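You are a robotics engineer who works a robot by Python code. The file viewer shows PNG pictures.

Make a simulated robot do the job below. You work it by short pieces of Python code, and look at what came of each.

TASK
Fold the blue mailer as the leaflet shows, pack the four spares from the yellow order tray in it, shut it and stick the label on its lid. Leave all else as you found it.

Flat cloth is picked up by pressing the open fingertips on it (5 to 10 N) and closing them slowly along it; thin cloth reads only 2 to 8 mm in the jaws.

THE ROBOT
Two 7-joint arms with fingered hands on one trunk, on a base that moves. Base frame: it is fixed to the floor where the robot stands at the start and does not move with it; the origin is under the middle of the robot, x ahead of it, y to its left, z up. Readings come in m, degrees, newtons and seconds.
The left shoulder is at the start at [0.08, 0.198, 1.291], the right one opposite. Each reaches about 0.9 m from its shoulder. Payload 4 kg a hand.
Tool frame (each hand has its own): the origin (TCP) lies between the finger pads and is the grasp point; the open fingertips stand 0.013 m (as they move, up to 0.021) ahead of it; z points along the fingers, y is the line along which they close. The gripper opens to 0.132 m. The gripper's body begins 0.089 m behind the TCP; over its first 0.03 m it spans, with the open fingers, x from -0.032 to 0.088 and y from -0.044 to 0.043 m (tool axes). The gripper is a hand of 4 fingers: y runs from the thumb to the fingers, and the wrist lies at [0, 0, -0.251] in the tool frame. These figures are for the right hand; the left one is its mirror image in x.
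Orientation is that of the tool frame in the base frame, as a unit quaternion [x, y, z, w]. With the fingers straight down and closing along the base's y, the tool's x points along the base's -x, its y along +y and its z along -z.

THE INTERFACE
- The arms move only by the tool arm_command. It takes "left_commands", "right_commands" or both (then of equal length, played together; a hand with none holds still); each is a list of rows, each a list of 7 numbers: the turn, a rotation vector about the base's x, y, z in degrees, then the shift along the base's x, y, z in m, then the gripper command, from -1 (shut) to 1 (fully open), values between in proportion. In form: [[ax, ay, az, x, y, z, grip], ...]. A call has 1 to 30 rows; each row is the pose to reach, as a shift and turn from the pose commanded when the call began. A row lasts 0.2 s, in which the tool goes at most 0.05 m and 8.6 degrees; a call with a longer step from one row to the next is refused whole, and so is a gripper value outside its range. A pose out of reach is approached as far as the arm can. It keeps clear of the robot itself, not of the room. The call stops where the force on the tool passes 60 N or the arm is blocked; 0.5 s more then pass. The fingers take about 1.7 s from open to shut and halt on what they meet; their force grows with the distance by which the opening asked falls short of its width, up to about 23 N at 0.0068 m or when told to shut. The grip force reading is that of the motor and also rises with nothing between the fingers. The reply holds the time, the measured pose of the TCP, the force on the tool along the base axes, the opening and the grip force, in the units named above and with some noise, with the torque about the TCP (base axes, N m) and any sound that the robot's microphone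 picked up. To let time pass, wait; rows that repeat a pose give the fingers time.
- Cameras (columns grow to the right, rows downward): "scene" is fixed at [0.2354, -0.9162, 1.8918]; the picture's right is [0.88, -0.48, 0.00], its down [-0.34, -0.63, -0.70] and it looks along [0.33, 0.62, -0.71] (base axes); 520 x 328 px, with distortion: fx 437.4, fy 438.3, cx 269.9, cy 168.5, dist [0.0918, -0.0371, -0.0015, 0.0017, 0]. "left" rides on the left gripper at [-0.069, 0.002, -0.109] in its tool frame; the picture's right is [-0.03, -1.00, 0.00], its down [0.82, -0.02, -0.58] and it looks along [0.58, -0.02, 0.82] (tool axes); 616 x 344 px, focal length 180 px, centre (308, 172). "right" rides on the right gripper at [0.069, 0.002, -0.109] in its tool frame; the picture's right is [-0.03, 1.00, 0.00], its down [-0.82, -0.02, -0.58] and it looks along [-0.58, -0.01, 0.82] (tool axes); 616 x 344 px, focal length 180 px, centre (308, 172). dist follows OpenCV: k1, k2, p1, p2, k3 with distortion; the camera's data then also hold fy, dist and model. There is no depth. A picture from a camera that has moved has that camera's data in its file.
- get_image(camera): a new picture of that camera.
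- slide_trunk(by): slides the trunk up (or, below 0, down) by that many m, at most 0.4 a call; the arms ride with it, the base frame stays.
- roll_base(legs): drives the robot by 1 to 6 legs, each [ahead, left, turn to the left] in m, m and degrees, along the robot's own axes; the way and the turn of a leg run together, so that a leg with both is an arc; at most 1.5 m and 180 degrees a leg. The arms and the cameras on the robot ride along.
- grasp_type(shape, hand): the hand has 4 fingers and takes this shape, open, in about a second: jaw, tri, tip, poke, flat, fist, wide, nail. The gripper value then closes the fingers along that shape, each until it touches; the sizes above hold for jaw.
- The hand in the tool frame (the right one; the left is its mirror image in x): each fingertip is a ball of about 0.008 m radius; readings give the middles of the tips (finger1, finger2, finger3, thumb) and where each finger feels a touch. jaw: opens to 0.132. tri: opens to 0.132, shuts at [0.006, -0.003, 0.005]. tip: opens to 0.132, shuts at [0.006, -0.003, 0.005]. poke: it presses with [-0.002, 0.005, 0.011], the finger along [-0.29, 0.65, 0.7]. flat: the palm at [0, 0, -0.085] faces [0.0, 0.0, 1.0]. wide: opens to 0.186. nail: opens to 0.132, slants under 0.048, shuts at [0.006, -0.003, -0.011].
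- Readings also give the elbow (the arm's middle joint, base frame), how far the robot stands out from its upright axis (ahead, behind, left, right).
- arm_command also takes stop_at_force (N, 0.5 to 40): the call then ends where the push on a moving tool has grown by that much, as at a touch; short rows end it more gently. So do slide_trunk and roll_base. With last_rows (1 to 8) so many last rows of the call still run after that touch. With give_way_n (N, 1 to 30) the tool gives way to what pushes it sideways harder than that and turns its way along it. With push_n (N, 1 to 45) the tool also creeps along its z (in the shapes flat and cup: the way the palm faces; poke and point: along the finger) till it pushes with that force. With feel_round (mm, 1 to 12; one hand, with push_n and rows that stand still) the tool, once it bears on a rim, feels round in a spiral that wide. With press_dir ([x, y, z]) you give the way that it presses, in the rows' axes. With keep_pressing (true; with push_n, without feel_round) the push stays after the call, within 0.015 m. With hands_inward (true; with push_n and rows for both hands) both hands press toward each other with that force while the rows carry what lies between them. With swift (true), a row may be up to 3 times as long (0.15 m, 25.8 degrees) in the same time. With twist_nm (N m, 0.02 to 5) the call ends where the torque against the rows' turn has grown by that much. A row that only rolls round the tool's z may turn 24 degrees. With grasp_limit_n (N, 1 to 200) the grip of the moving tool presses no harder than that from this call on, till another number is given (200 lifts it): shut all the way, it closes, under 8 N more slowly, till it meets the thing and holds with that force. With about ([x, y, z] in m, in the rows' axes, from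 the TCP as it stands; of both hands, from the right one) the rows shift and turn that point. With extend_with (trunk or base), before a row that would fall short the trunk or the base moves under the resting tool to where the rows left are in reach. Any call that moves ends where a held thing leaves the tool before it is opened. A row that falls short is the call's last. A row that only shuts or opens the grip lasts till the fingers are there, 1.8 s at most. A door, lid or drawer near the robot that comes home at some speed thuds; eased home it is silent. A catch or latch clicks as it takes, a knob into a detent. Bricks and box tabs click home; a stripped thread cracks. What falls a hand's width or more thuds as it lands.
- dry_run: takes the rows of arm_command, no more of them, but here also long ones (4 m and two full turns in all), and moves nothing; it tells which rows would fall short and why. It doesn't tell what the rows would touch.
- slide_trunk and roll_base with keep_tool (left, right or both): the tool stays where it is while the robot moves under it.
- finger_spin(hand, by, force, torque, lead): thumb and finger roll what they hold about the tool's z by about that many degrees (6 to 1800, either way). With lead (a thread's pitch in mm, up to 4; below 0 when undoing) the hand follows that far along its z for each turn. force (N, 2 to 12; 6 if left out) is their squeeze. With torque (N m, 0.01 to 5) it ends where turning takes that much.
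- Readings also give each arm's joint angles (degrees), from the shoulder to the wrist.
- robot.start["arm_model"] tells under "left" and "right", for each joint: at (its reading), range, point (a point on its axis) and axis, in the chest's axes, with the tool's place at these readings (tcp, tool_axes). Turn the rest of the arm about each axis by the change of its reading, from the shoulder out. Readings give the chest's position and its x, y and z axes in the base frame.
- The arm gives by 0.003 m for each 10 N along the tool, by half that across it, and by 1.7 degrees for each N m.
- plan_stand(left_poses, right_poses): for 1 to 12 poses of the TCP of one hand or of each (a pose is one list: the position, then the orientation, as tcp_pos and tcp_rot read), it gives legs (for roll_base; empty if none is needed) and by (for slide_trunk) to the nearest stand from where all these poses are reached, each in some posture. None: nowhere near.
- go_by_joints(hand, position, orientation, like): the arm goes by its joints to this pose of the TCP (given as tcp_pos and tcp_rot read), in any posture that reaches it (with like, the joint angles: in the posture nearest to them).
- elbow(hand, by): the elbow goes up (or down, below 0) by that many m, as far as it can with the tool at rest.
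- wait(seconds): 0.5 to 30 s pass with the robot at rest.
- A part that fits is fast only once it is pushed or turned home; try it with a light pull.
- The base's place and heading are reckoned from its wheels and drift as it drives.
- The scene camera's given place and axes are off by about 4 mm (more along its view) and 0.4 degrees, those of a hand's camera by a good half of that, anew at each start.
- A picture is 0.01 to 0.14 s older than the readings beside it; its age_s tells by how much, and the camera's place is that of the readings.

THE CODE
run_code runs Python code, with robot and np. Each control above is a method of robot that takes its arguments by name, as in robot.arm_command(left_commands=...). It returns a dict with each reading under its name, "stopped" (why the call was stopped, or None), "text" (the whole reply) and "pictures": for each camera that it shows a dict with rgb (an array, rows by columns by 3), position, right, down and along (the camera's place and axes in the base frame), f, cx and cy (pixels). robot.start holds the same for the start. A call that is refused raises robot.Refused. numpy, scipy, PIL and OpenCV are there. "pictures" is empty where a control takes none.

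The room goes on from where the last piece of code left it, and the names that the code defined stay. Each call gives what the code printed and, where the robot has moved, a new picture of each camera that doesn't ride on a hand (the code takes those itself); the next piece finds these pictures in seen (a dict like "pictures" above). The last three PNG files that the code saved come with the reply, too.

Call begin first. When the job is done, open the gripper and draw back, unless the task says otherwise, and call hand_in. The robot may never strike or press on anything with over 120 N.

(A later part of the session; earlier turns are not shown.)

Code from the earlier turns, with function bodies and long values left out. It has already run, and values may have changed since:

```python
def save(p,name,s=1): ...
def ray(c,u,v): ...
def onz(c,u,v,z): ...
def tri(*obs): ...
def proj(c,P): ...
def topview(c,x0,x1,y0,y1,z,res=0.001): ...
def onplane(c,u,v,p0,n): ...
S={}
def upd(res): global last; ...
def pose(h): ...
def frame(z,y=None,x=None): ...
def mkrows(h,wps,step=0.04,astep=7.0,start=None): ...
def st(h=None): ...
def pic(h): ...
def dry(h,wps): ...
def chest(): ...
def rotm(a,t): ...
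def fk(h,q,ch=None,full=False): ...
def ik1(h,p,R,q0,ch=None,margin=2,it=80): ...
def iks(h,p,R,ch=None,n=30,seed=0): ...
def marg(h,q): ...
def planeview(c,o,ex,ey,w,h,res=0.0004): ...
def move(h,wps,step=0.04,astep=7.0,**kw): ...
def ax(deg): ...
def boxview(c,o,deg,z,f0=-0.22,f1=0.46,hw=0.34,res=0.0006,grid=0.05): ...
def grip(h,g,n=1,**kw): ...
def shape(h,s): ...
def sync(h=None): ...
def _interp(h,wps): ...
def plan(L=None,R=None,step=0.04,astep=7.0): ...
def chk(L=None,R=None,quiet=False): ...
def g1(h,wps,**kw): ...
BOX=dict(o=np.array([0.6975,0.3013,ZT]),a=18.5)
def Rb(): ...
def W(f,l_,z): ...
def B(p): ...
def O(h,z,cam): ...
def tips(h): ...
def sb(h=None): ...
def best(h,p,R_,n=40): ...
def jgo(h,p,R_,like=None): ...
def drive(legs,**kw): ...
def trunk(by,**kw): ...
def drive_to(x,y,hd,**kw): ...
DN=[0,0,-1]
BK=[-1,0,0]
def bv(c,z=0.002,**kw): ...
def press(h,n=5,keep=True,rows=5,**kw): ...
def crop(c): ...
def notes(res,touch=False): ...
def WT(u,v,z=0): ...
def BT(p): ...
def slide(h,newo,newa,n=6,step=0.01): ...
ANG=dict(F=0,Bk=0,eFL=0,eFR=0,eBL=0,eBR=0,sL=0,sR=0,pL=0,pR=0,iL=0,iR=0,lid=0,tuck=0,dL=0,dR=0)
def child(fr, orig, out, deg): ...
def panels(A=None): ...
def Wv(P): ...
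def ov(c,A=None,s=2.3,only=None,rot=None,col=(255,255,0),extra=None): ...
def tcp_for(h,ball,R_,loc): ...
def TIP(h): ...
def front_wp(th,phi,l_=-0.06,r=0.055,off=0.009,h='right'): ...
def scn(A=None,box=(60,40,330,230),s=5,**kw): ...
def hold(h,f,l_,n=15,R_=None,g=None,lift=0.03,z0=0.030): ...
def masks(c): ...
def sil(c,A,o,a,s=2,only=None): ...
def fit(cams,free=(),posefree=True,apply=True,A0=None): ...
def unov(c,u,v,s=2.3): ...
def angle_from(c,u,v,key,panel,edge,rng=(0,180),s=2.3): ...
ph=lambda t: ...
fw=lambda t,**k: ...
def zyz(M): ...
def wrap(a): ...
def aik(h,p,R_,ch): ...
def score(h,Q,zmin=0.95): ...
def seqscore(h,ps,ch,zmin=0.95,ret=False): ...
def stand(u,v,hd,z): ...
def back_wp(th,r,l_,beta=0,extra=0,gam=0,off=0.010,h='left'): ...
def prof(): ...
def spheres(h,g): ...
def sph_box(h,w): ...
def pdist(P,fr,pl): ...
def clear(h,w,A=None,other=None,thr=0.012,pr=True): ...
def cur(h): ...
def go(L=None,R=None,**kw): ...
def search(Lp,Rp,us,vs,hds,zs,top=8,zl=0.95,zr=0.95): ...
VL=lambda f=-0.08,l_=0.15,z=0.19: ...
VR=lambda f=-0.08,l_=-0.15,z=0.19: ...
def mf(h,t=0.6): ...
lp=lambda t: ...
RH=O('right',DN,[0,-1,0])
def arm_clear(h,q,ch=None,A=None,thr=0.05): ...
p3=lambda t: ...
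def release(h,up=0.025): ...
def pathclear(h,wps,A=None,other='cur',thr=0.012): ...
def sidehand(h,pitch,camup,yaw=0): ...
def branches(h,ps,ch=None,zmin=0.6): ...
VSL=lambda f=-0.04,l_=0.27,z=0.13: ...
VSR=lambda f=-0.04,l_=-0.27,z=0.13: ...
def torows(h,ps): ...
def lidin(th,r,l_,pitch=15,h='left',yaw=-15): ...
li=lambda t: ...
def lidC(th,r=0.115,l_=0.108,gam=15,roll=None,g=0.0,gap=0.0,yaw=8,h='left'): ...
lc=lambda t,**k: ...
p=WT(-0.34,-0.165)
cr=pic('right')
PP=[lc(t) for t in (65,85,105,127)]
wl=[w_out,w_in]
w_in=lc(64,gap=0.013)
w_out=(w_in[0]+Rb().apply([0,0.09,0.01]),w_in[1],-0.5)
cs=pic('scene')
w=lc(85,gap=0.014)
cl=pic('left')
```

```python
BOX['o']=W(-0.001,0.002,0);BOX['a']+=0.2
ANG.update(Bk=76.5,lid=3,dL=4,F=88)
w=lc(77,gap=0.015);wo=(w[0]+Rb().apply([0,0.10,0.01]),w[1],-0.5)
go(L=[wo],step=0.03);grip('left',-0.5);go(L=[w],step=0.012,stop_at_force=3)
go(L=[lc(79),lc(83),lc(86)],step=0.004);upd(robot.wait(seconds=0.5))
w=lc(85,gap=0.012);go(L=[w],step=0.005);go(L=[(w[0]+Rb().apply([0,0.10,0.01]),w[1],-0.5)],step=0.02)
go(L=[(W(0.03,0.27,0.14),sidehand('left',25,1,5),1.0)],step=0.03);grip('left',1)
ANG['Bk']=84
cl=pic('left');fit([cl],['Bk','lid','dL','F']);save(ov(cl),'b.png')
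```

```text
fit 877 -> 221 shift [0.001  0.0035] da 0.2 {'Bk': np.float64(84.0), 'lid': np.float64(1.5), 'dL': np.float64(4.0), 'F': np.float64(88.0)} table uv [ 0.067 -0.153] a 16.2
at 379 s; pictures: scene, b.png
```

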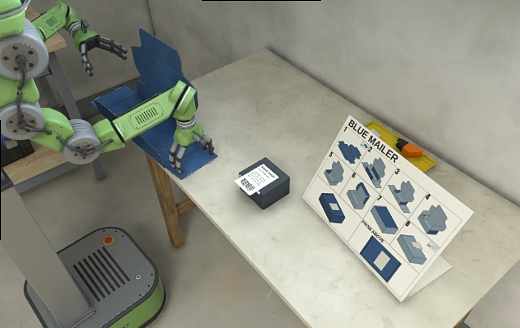

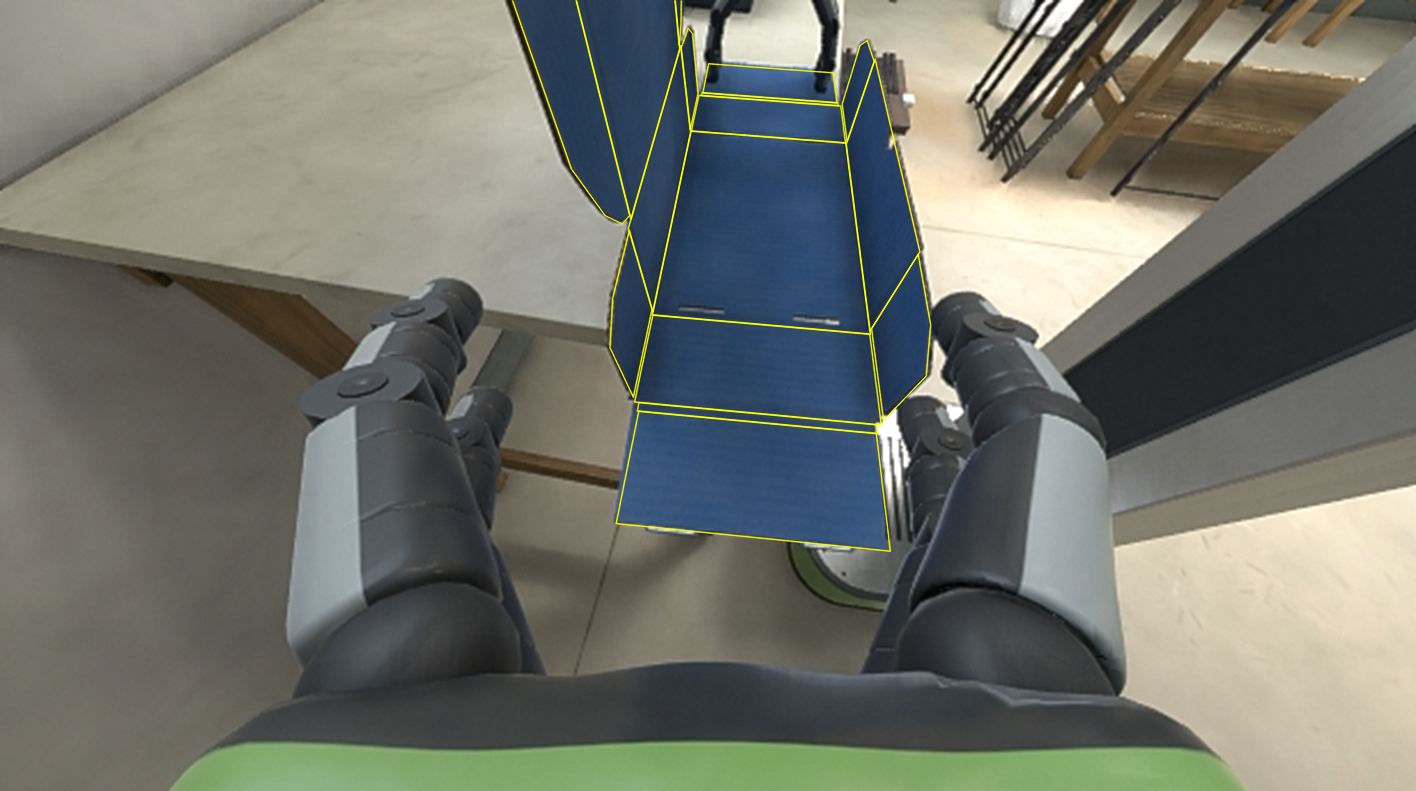

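```python
BOX['o']=W(0,-0.002,0)
def simpush(h,wps,keys,A=None,verbose=True,spring=35):
    P=plan(**{('L' if h=='left' else 'R'):wps},step=0.003,astep=2)[h];A=dict(ANG,**(A or {}));peak={k:A[k] for k in keys};rest=dict(peak);log=[];worst={}
    for i,w in enumerate(P):
        Pp,r_,kk=sph_box(h,w)
        for k in keys:
            def dist(a):
                fr,pl=panels(dict(A,**{k:a}))[k];return (pdist(Pp,fr,pl)-r_-0.0015).min()
            a=A[k]
            if dist(a)>0:
                while a>rest[k] and dist(a-1)>0: a-=1
            else:
                a0=a
                while dist(a)<0 and a<a0+25: a+=1
                if a>=a0+25: print('JAM',k,i,len(P),B(w[0]).round(3));return
            A[k]=a;peak[k]=max(peak[k],a);rest[k]=max(rest[k],peak[k]-spring)
        for n,v in clear(h,w,A,None,0.008).items():
            if n not in keys and (n not in worst or v[0]<worst[n][0][0]): worst[n]=(v,i)
        if i%12==0 or i==len(P)-1: log.append((i,[int(A[k]) for k in keys]))
    if verbose: print(log);print('peak',peak,'near',worst)
    return A
def earseq(h):
    s=1 if h=='left' else -1;R_=sidehand(h,35,1);z=0.04
    P=lambda f,l_,g:(W(f,s*l_,z),R_,g)
    a=[P(-0.076,0.24,-0.4),P(-0.076,0.19,-0.4),P(-0.06,0.19,-0.4),P(-0.04,0.186,-0.4),P(-0.022,0.176,-0.4),P(-0.035,0.19,-0.4),P(-0.04,0.245,-0.4)]
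    b=[P(0.080,0.245,-0.4),P(0.080,0.19,-0.4),P(0.063,0.19,-0.4),P(0.043,0.186,-0.4),P(0.025,0.176,-0.4),P(0.038,0.19,-0.4),P(0.04,0.25,-0.4)]
    c=[P(0.002,0.25,1.0),P(0.002,0.19,1.0),P(0.002,0.185,0.3),P(0.002,0.17,-0.1),P(0.002,0.15,-0.3),P(0.002,0.125,-0.2),P(0.002,0.105,0.0)]
    return a,b,c
a,b,c=earseq('left')
pre=[(W(-0.06,0.27,0.07),sidehand('left',35,1),-0.4)]
simpush('left',pre+a+b+c,['eFL','eBL']);branches('left',[a[0],b[0],c[-1]])
```

```text
[(0, [0, 0]), (12, [0, 0]), (24, [0, 0]), (36, [0, 0]), (48, [0, 0]), (60, [0, 0]), (72, [0, 0]), (84, [39, 0]), (96, [41, 0]), (108, [24, 0]), (120, [24, 0]), (132, [24, 0]), (144, [24, 0]), (156, [24, 0]), (168, [24, 0]), (180, [24, 9]), (192, [24, 50]), (204, [24, 34]), (216, [24, 24]), (228, [24, 24]), (240, [24, 24]), (252, [24, 24]), (264, [74, 74]), (276, [109, 109]), (286, [138, 138])]
peak {'eFL': 138, 'eBL': 138} near {}
   left 1 [([45, -33, 72, 40, 157, 153, 78], 6), ([32, 16, 13, 57, 172, 145, 101], -7), ([17, -34, 91, 11, -163, 108, 119], 1)]
   left -1 [([45, -35, 77, 34, 103, -150, 23], 14), ([32, 8, 37, 35, 100, -137, 26], 26), ([17, -24, 49, 62, 97, -125, 31], 39)]
at 379 s; pictures: none, as the robot has not moved
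```

```python
go(L=pre,step=0.03);grip('left',-0.4)
go(L=a,step=0.008);sb()
go(L=b[:1],step=0.025);go(L=b[1:],step=0.008);sb()
go(L=c[:1],step=0.025);grip('left',1.0)
ANG.update(eFL=25,eBL=25)
cl=pic('left');fit([cl],['eFL','eBL','Bk','F'],apply=False);save(ov(cl),'b.png')
```

```text
>> stopped in row 14 (left hand): the arm was blocked (arm near the robot's body); the commanded pose is now the measured one
left box p [-0.0779  0.1991  0.0402] err [0. 0. 0.] 0.0 F [-0.4  0.9 -0.4] w 0.039 gf 0.1 J [  39  -41   76   42  101 -143   22]
right box p [ 0.0023 -0.2524  0.0149] err [ 0.5  0.6 -1.3] 0.3 F [ 1.6  0.3 23.9] w 0.1112 gf 0.0 J [  11  -19   41   81   46 -129 -146]
left box p [0.0409 0.2508 0.0396] err [ 0.9  0.8 -0.4] 0.1 F [-0.3 -0.6 -0.7] w 0.0401 gf 0.0 J [  35   -5   58   24   98 -137   20]
right box p [ 0.0031 -0.2514  0.0152] err [ 1.2  1.6 -1. ] 0.3 F [ 2.4 -0.3 24.4] w 0.1117 gf 0.0 J [  11  -19   42   81   47 -130 -145]
fit 3384 -> 329 shift [0.003  0.0015] da 0.0 {'eFL': np.float64(8.5), 'eBL': np.float64(23.5), 'Bk': np.float64(90.0), 'F': np.float64(83.5)} table uv [ 0.07  -0.154] a 16.2
at 393 s; pictures: scene, b.png
```

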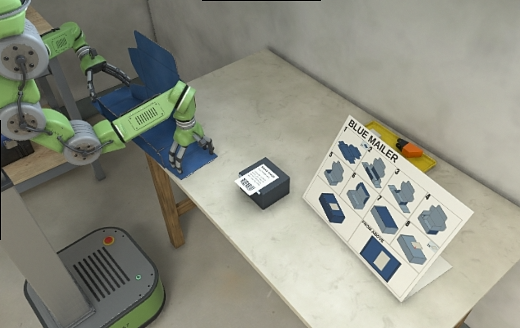

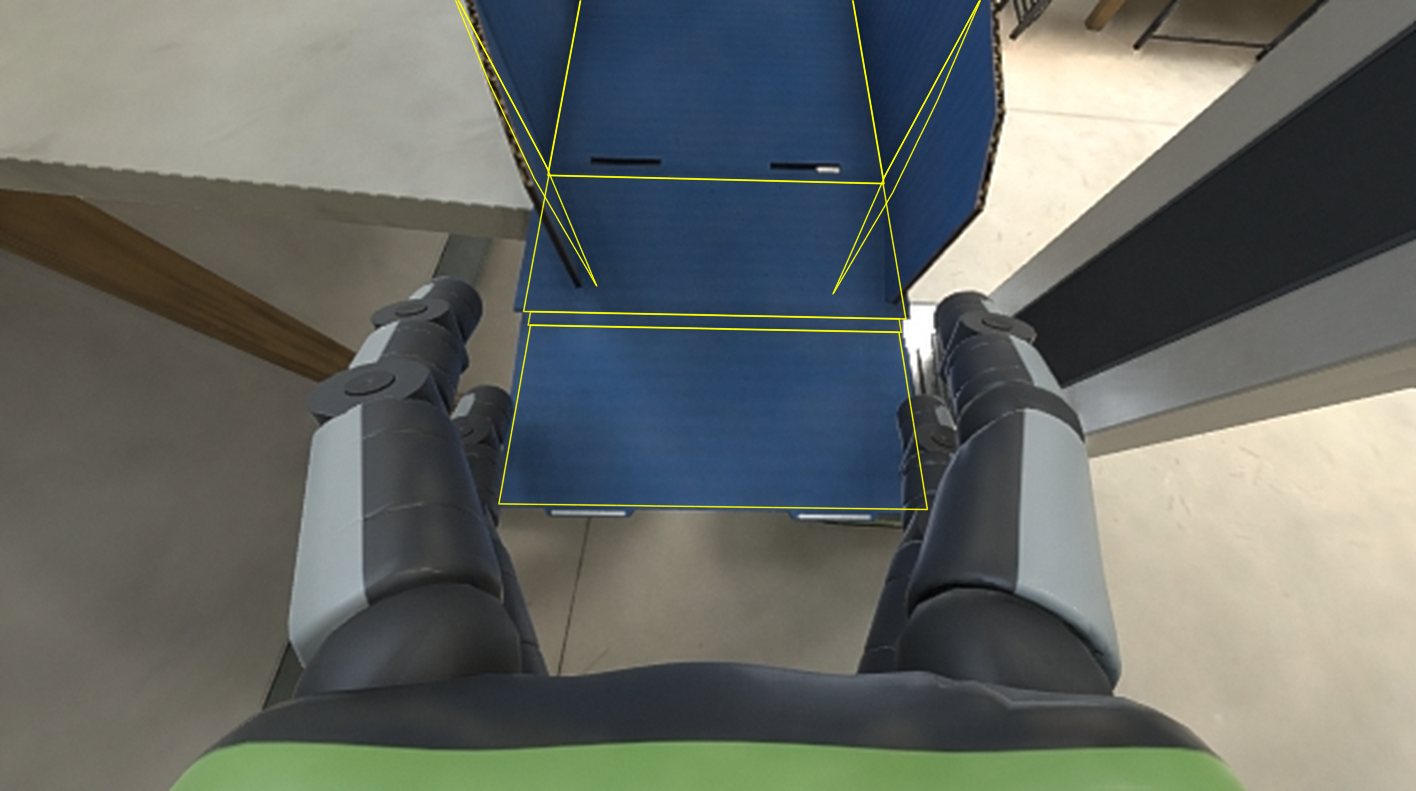

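```python
_go1=go
def go(L=None,R=None,**kw):
    res=_go1(L,R,**kw)
    if (res['stopped'] and not ('stop_at_force' in kw and 'changed by as much' in res['stopped'])) or 'out of reach' in res['text']: raise RuntimeError('unexpected stop')
    return res
release('right',0.015)
p=WT(-0.41,-0.17);drive_to(p[0],p[1],14.1,keep_tool='both');trunk(0.03,keep_tool='both');sb()
ANG.update(eFL=8,eBL=23,Bk=89,F=85)
cl=pic('left');cr=pic('right');fit([cl,cr],['eFL','eBL','Bk','F']);save(np.vstack([ov(cl,s=1.8),ov(cr,s=1.8)]),'b.png')
```

```text
base [-0.0206, 0.2677, 14.1]
left box p [0.0043 0.25   0.0396] err [0. 0. 0.] 0.0 F [ 0.  -0.3  0.3] w 0.132 gf 0.1 J [  33    5   49   18   93 -130   14]
right box p [ 0.0004 -0.2514  0.031 ] err [0. 0. 0.] 0.0 F [-0.1  0.1  0.5] w 0.1113 gf 0.0 J [   9   -9   43   66   44 -125 -147]
fit 4012 -> 2465 shift [-0.0005 -0.006 ] da -1.1 {'eFL': np.float64(4.2), 'eBL': np.float64(20.0), 'Bk': np.float64(89.0), 'F': np.float64(86.5)} table uv [ 0.067 -0.161] a 15.2
at 398 s; pictures: scene, b.png
```

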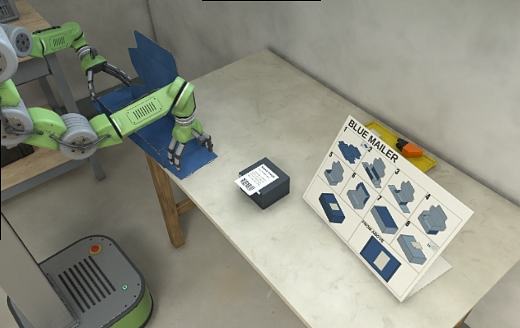

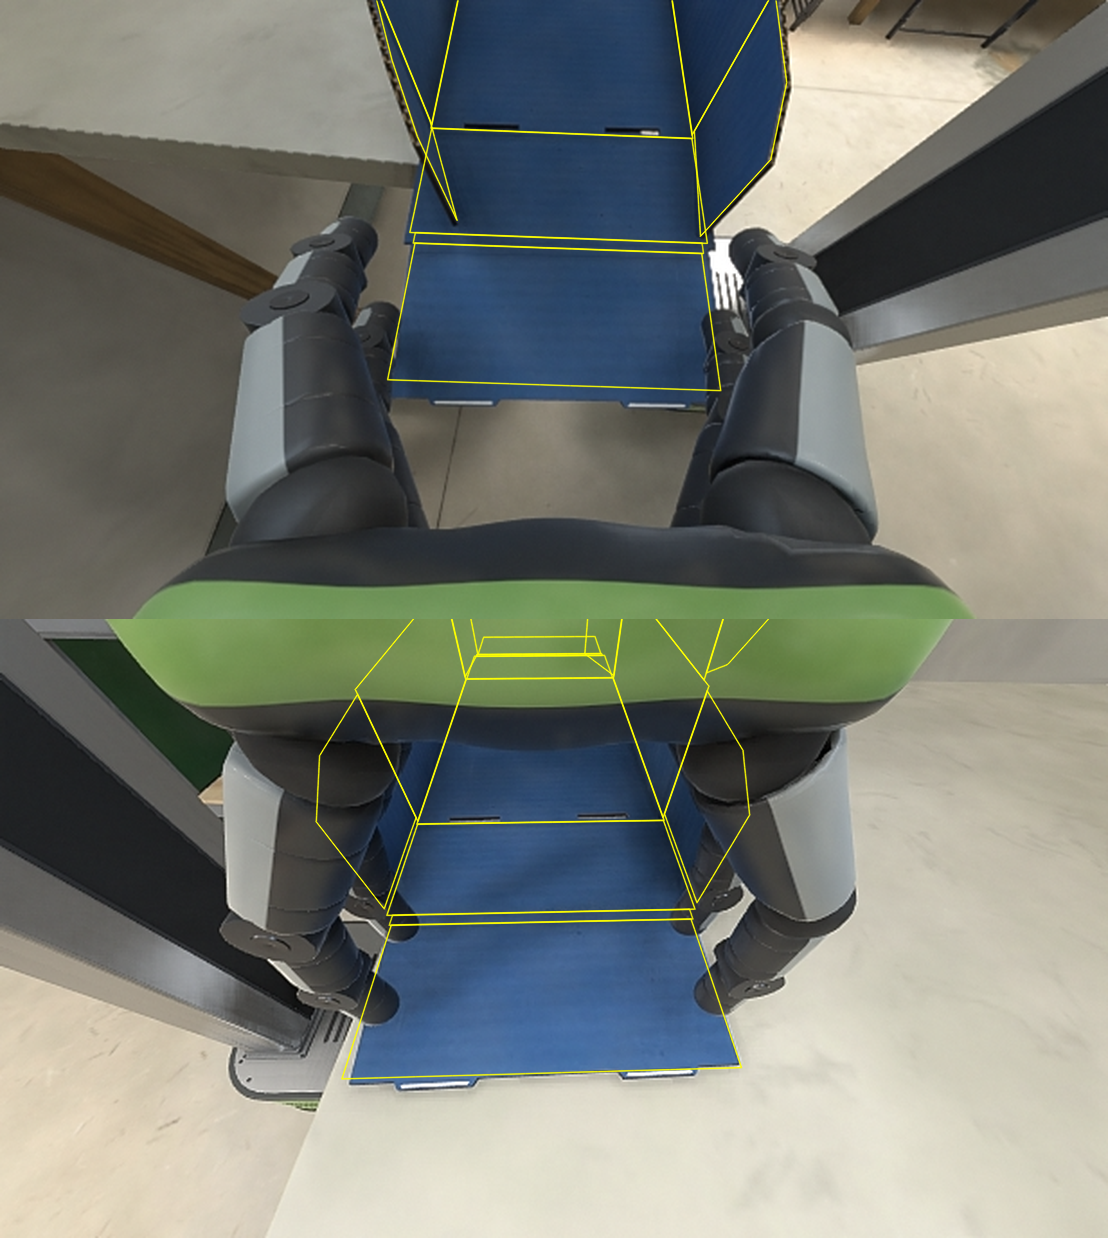

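```python
fit([cl],['eFL','eBL']);BOX['o']=W(0,-0.002,0)
go(R=[(W(0.0,-0.25,0.026),RH,0.7)]);go(R=[(W(0.0,-0.25,0.006),)],step=0.003,stop_at_force=3,check=False);press('right',25,rows=6)
a,b,c=earseq('left')
go(L=[(W(-0.03,0.25,0.04),None,-0.4)],step=0.02);grip('left',-0.4)
go(L=a,step=0.008);sb()
go(L=c[:1],step=0.025);grip('left',1.0)
ANG.update(eFL=25,eBL=22)
cl=pic('left');fit([cl],['eFL','eBL','Bk','F'],apply=False);save(ov(cl),'b.png')
```

```text
fit 1756 -> 305 shift [-0.0005  0.0075] da 0.0 {'eFL': np.float64(8.0), 'eBL': np.float64(23.0)} table uv [ 0.066 -0.154] a 15.2
  >> stopped in row 5 (right hand): the force on the tool changed by as much as was asked; the commanded pose now lies on the row's line, as far along as the tool got
left box p [-0.0406  0.2457  0.0413] err [-0.6  0.7  1.3] 0.2 F [-0.5  0.2 -0.2] w 0.0402 gf 0.0 J [  35   -6   60   19   94 -133   14]
right box p [ 0.0016 -0.2516  0.0163] err [-1.4 -2.1  0.3] 0.6 F [-2.5 -0.4 25.9] w 0.1123 gf 0.0 J [   9   -8   40   66   42 -121 -149]
fit 782 -> 468 shift [-0.     0.001] da -0.2 {'eFL': np.float64(22.8), 'eBL': np.float64(23.5), 'Bk': np.float64(89.0), 'F': np.float64(86.5)} table uv [ 0.066 -0.155] a 15.0
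at 414 s; pictures: scene, b.png
```

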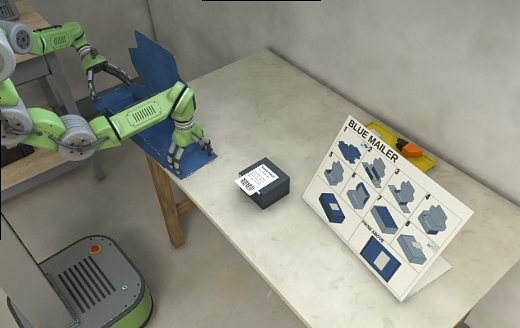

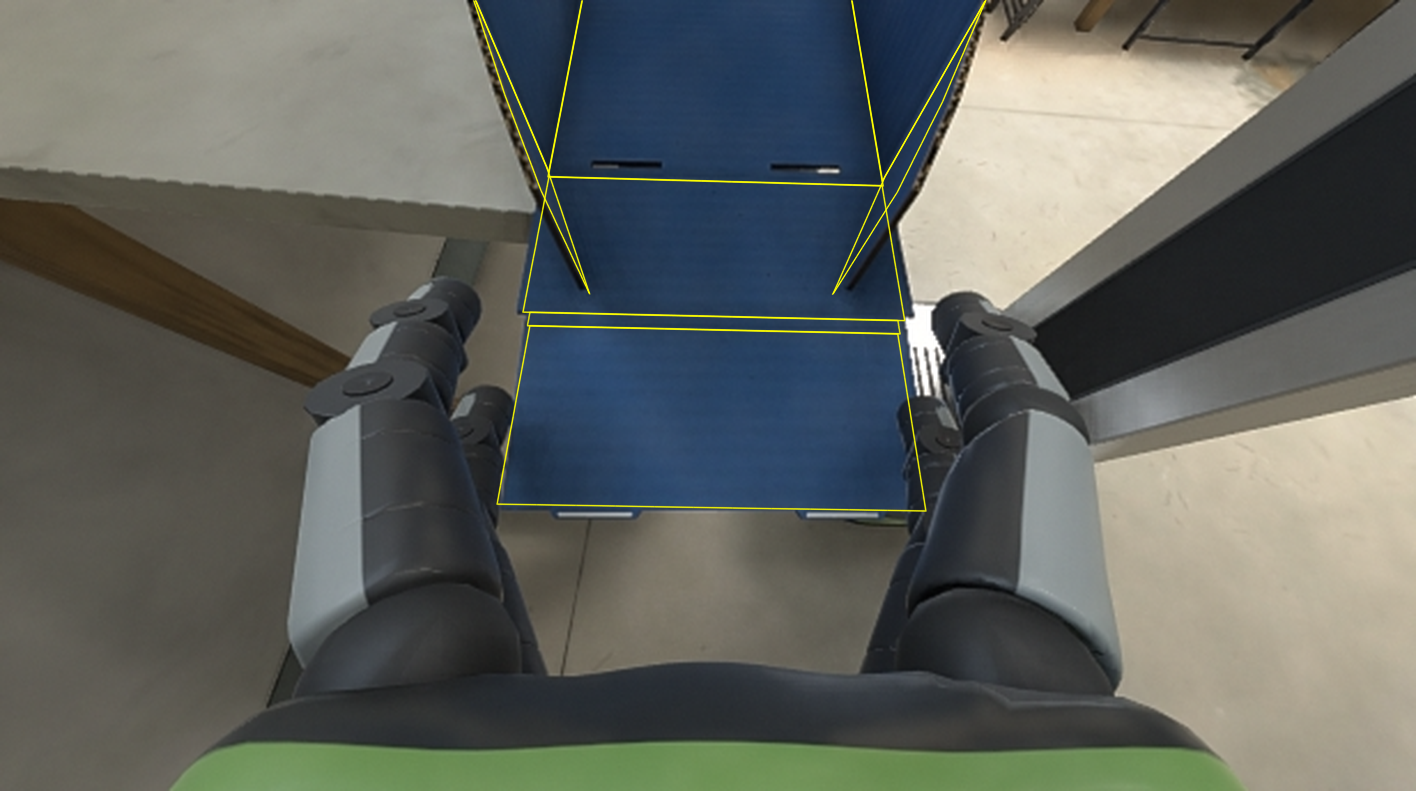

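```python
def earpush(h,lend=0.116):
    s=1 if h=='left' else -1;R_=sidehand(h,35,1);P=lambda f,l_,g:(W(f,s*l_,0.04),R_,g)
    g1(h,[P(0.0,0.19,1.0)],step=0.012)
    g1(h,[P(0.0,0.188,0.6),P(0.0,0.185,0.3),P(0.0,0.17,-0.1),P(0.0,0.15,-0.3)],step=0.003)
    g1(h,[P(0.0,0.125,-0.2),P(0.0,lend,-0.1)],step=0.004);print(mf(h));sb(h);c1=pic(h)
    g1(h,[P(0.0,0.15,-0.3),P(0.0,0.2,-0.3)],step=0.01)
    g1(h,[(W(0,s*0.22,0.10),sidehand(h,35,1),1.0)]);grip(h,1.0);return c1
c1=earpush('left')
ANG.update(eFL=88,eBL=88)
cl=pic('left');save(ov(c1,dict(eFL=125,eBL=125)),'a.png');save(ov(cl),'b.png')
```

```text
[-0.6  1.3  0.6]
left box p [0.001  0.1161 0.0414] err [1.  0.1 1.4] 0.3 F [-0.3  0.9  0. ] w 0.0475 gf 2.1 J [  16  -11   59   27   90 -115   17]
  >> stopped in row 6 (left hand): the held thing left the tool; the commanded pose is now the measured one
Traceback (most recent call last):
  File "code74", line 9, in <module>
    c1=earpush('left')
  File "code74", line 7, in earpush
    g1(h,[P(0.0,0.15,-0.3),P(0.0,0.2,-0.3)],step=0.01)
    ~~^^^^^^^^^^^^^^^^^^^^^^^^^^^^^^^^^^^^^^^^^^^^^^^^
  File "code18", line 55, in g1
    def g1(h,wps,**kw): return go(**{('L' if h=='left' else 'R'):wps},**kw)
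                               ~~^^^^^^^^^^^^^^^^^^^^^^^^^^^^^^^^^^^^^^^^^^
  File "code72", line 5, in go
    if (res['stopped'] and not ('stop_at_force' in kw and 'changed by as much' in res['stopped'])) or 'out of reach' in res['text']: raise RuntimeError('unexpected stop')
                                                                                                                                     ^^^^^^^^^^^^^^^^^^^^^^^^^^^^^^^^^^^^^
RuntimeError: unexpected stop
at 424 s; pictures: scene
```

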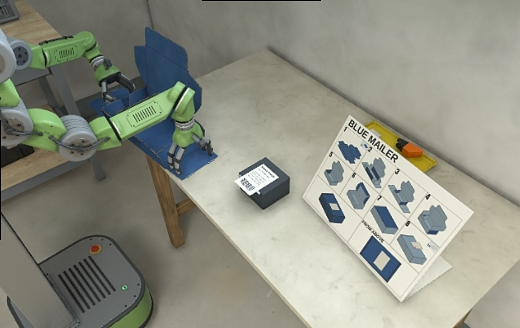

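```python
sb();R_=sidehand('left',35,1)
go(L=[(W(0,0.2,0.042),R_,-0.2)],step=0.01);go(L=[(W(0,0.22,0.10),R_,1.0)]);grip('left',1.0)
ANG.update(eFL=80,eBL=80,Bk=76)
cl=pic('left');fit([cl],['Bk','F'],apply=True);save(ov(cl),'b.png')
```

```text
left box p [0.0004 0.1512 0.0408] err [0. 0. 0.] 0.0 F [-0.6 -0.7  0.4] w 0.0453 gf 0.0 J [  21   -8   58   24   91 -119   16]
right box p [ 0.0024 -0.2515  0.0147] err [-0.5 -2.  -1.3] 0.5 F [ 0.2 -1.5 26.8] w 0.1131 gf 0.0 J [  10   -8   40   66   42 -122 -149]
fit 4688 -> 744 shift [-0.007  -0.0005] da 1.2 {'Bk': np.float64(76.0), 'F': np.float64(82.8)} table uv [ 0.059 -0.157] a 16.4
at 427 s; pictures: scene, b.png
```

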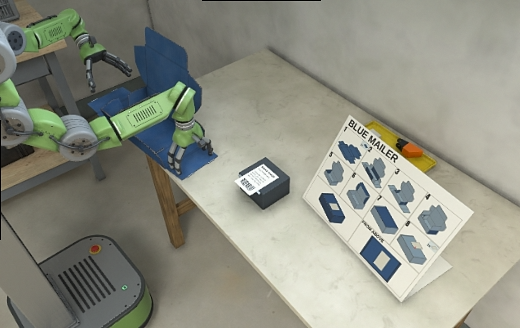

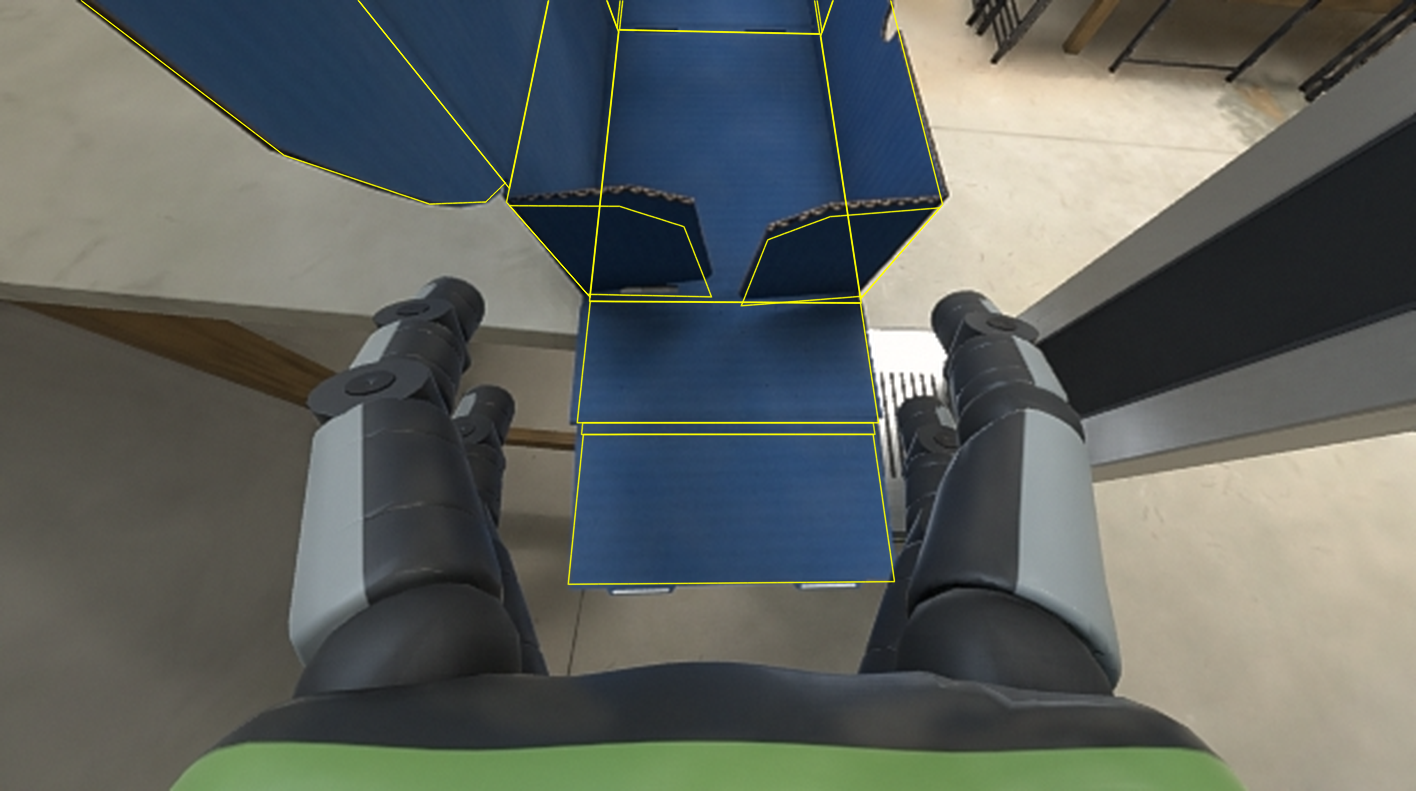

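```python
ANG.update(eFL=86,eBL=88)
release('right',0.03)
wr=[(W(-0.02,-0.27,0.12),),(W(-0.03,-0.27,0.13),O('right',[0,0.1,-1],BK)),(W(-0.02,-0.27,0.13),O('right',[0,0.4,-1],[-1,1,0])),(W(0,-0.24,0.11),sidehand('right',35,1),1.0)]
print(pathclear('right',wr,thr=0.02));go(R=wr);sb('right')
cr=pic('right');cl=pic('left');fit([cr,cl],['Bk','F']);save(np.vstack([ov(cl,s=1.8),ov(cr,s=1.8)]),'b.png')
HL=(W(0.0,0.028,0.03),O('left',DN,BK),1.0)
wl=[(W(-0.01,0.16,0.15),O('left',[0.05,-0.4,-1],[-1,-1,0])),(W(-0.005,0.04,0.13),O('left',DN,BK),1.0),(W(0,0.028,0.10),),HL]
print(pathclear('left',wl,thr=0.02))
```

```text
{}
right box p [ 0.     -0.2409  0.1102] err [ 0.  -0.9  0.2] 0.1 F [-0.4 -0.2 -0.1] w 0.132 gf 0.1 J [  33    6   70    1  100 -141   22]
fit 4014 -> 2317 shift [ 0.0015 -0.0015] da 1.4 {'Bk': np.float64(76.8), 'F': np.float64(82.0)} table uv [ 0.061 -0.158] a 17.8
{'dL': ((20, 'fing'), 0.03), 'eBL': ((17, 'fing'), 0.97), 'eFL': ((20, 'fing'), 0.92), 'floor': ((14, 'fing'), 1.0), 'table': ((17, 'fing'), 1.0)}
at 436 s; pictures: scene, b.png
```

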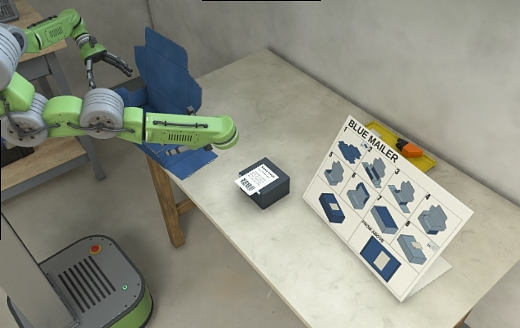

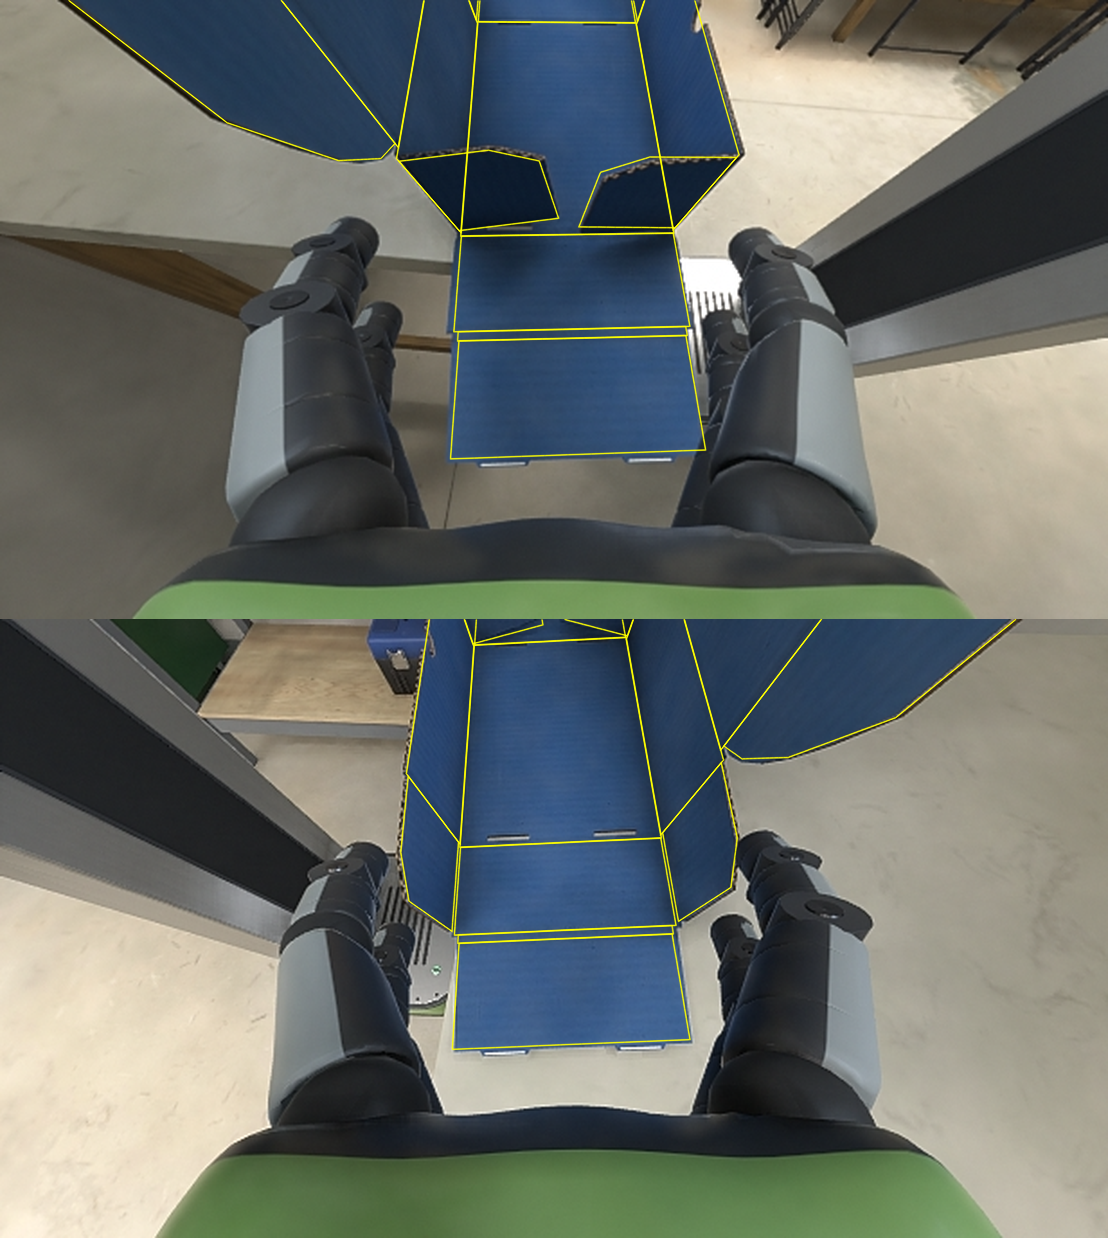

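```python
go(L=wl,step=0.03);go(L=[(W(0.0,0.028,0.006),)],step=0.003,stop_at_force=3,check=False);press('left',20,rows=6)
R_=sidehand('right',35,1);P=lambda f,l_,g:(W(f,-l_,0.04),R_,g)
a=[P(-0.081,0.24,-0.4),P(-0.081,0.19,-0.4),P(-0.06,0.19,-0.4),P(-0.04,0.186,-0.4),P(-0.02,0.176,-0.4),P(-0.035,0.19,-0.4),P(-0.04,0.245,-0.4)]
b=[P(0.087,0.24,-0.4),P(0.087,0.19,-0.4),P(0.063,0.19,-0.4),P(0.043,0.186,-0.4),P(0.023,0.176,-0.4),P(0.038,0.19,-0.4),P(0.04,0.25,-0.4)]
pre=[(W(-0.06,-0.26,0.07),R_,-0.4)]
print(pathclear('right',pre+a[:2],thr=0.008),clear('right',b[1],thr=0.02));branches('right',[a[0],b[0],b[1]]);chk(R=pre+a+b)
```

```text
>> stopped in row 7 (left hand): the force on the tool changed by as much as was asked; the commanded pose now lies on the row's line, as far along as the tool got
{'eFR': ((6, 'fing'), 0.81)} {'eBR': (7, 'fing'), 'sR': (11, 'fing'), 'pR': (14, 'fing'), 'iR': (18, 'fing'), 'table': (14, 'fing')}
   right 1 [([38, -4, 50, 34, 155, 157, 77], 7), None, ([22, 58, -2, 2, -168, 109, 105], -3)]
   right -1 [([38, -5, 59, 23, 102, -149, 23], 15), None, ([22, 46, 3, 19, 88, -119, 8], 16)]
DRY 16 ['right hand would fall short: row 10 (row 10: the arm is stretched; short by 0.016 m and 0.0 degrees; another posture of the arm reaches the last pose; with extend_with the robot looks for a place from which the rows are in reach)']
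at 445 s; pictures: scene
```

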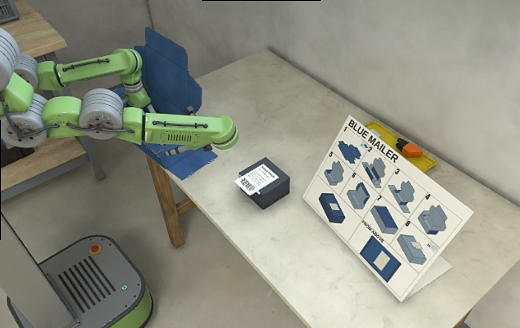

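```python
R2=sidehand('right',42,1,8);P2=lambda f,l_,g:(W(f,-l_,0.04),R2,g)
b=[P2(0.06,0.24,-0.4),P2(0.087,0.235,-0.4),P2(0.087,0.19,-0.4),P2(0.063,0.19,-0.4),P2(0.043,0.186,-0.4),P2(0.023,0.176,-0.4),P2(0.038,0.19,-0.4),P2(0.04,0.25,-0.4)]
print(clear('right',b[1],thr=0.02),clear('right',b[2],thr=0.02))
if chk(R=pre+a+b):
    go(R=pre,step=0.03);grip('right',-0.4)
    go(R=a,step=0.008);go(R=b[:1],step=0.025);go(R=b[1:],step=0.008);sb()
    go(R=[P(0,0.25,1.0)],step=0.025);grip('right',1.0)
    ANG.update(eFR=23,eBR=23,Bk=86,F=86)
    cr=pic('right');fit([cr],['eFR','eBR','Bk','F']);save(ov(cr),'b.png')
```

```text
{'eBR': (16, 'fing'), 'iR': (12, 'fing'), 'table': (15, 'fing')} {'eBR': (9, 'fing'), 'sR': (12, 'fing'), 'pR': (15, 'fing'), 'iR': (19, 'fing'), 'table': (15, 'fing')}
DRY 17 ['every row is in reach']
left box p [0.0011 0.0276 0.0142] err [ 0.4  0.3 -0.6] 0.2 F [-4.   2.1 20.1] w 0.1321 gf 0.1 J [ -25  -10   57   47   38 -115  -23]
right box p [ 0.0403 -0.251   0.0406] err [ 0.3 -1.   0.6] 0.4 F [-0.2 -0.3 -1.1] w 0.038 gf 0.0 J [  30   16   49    9   83 -120   11]
fit 2413 -> 1099 shift [ 0.0015 -0.0015] da 0.4 {'eFR': np.float64(35.0), 'eBR': np.float64(26.0), 'Bk': np.float64(88.2), 'F': np.float64(89.8)} table uv [ 0.063 -0.16 ] a 18.2
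at 464 s; pictures: scene, b.png
```

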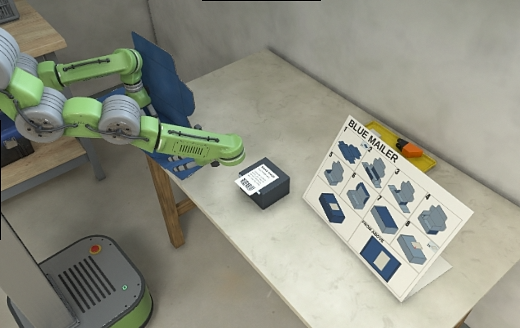

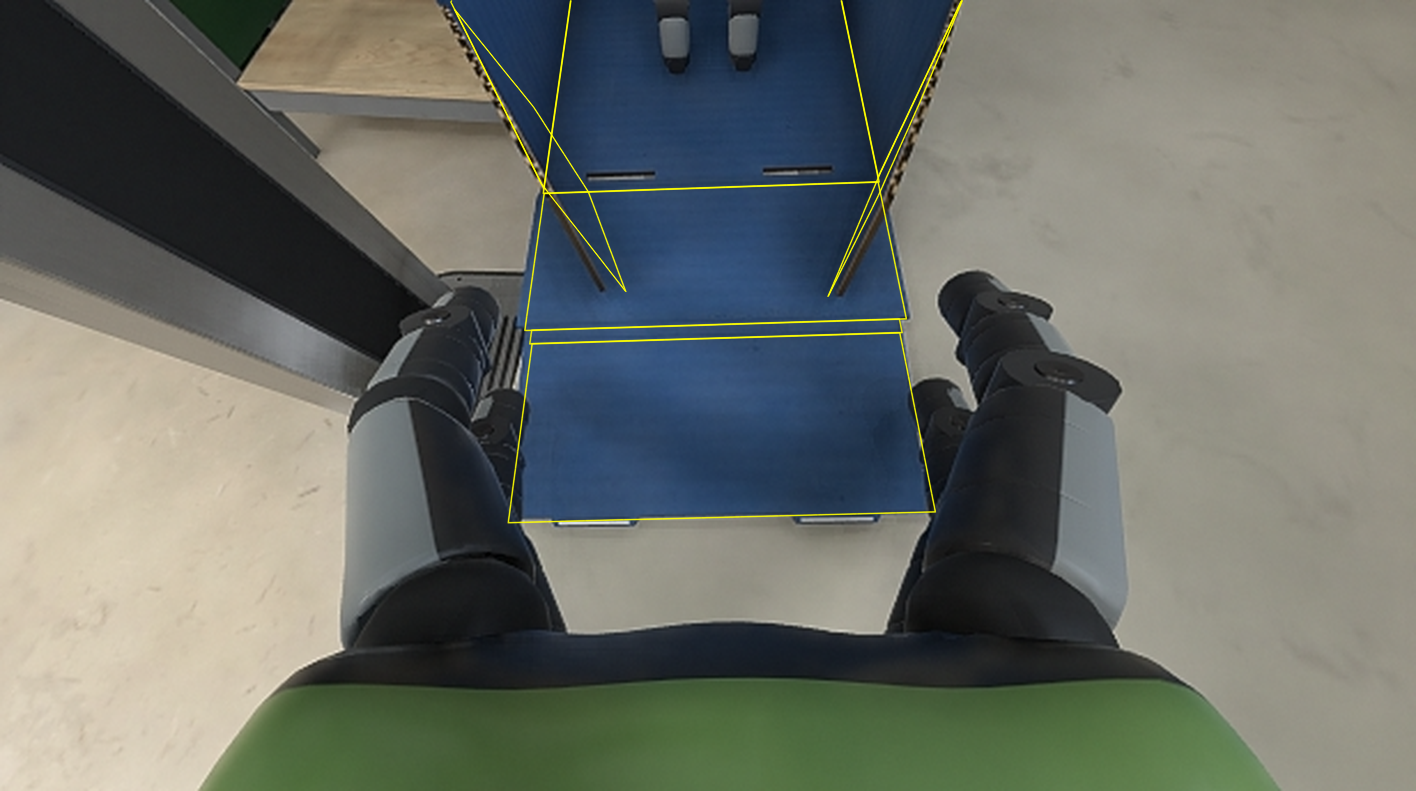

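```python
def gsafe(h,wps,**kw):
    for i in range(3):
        try: return g1(h,wps,**kw)
        except RuntimeError:
            if last['stopped'] and 'held thing left' in last['stopped']: wps=wps[-1:];continue
            raise
g1('right',[P(0.0,0.19,1.0)],step=0.012)
gsafe('right',[P(0.0,0.188,0.6),P(0.0,0.185,0.3),P(0.0,0.17,-0.1),P(0.0,0.15,-0.3)],step=0.003)
gsafe('right',[P(0.0,0.113,-0.3)],step=0.004);print(mf('right'));sb('right');c1=pic('right')
gsafe('right',[P(0.0,0.2,-0.3)],step=0.01)
g1('right',[(W(0,-0.22,0.10),R_,1.0)]);grip('right',1.0)
ANG.update(eFR=88,eBR=88,Bk=82)
cr=pic('right');fit([cr],['Bk','F']);save(ov(c1,dict(eFR=125,eBR=125)),'a.png');save(ov(cr),'b.png')
```

```text
[ 0.6 -2.   0.4]
right box p [-0.0018 -0.1126  0.042 ] err [-1.8  0.4  2. ] 0.3 F [-0.6 -0.9  0.9] w 0.0448 gf 0.4 J [  18   -4   67    8   89 -118   12]
fit 2859 -> 1757 shift [ 0.003  -0.0005] da -0.7 {'Bk': np.float64(82.0), 'F': np.float64(82.2)} table uv [ 0.066 -0.16 ] a 17.5
at 476 s; pictures: scene, a.png, b.png
```

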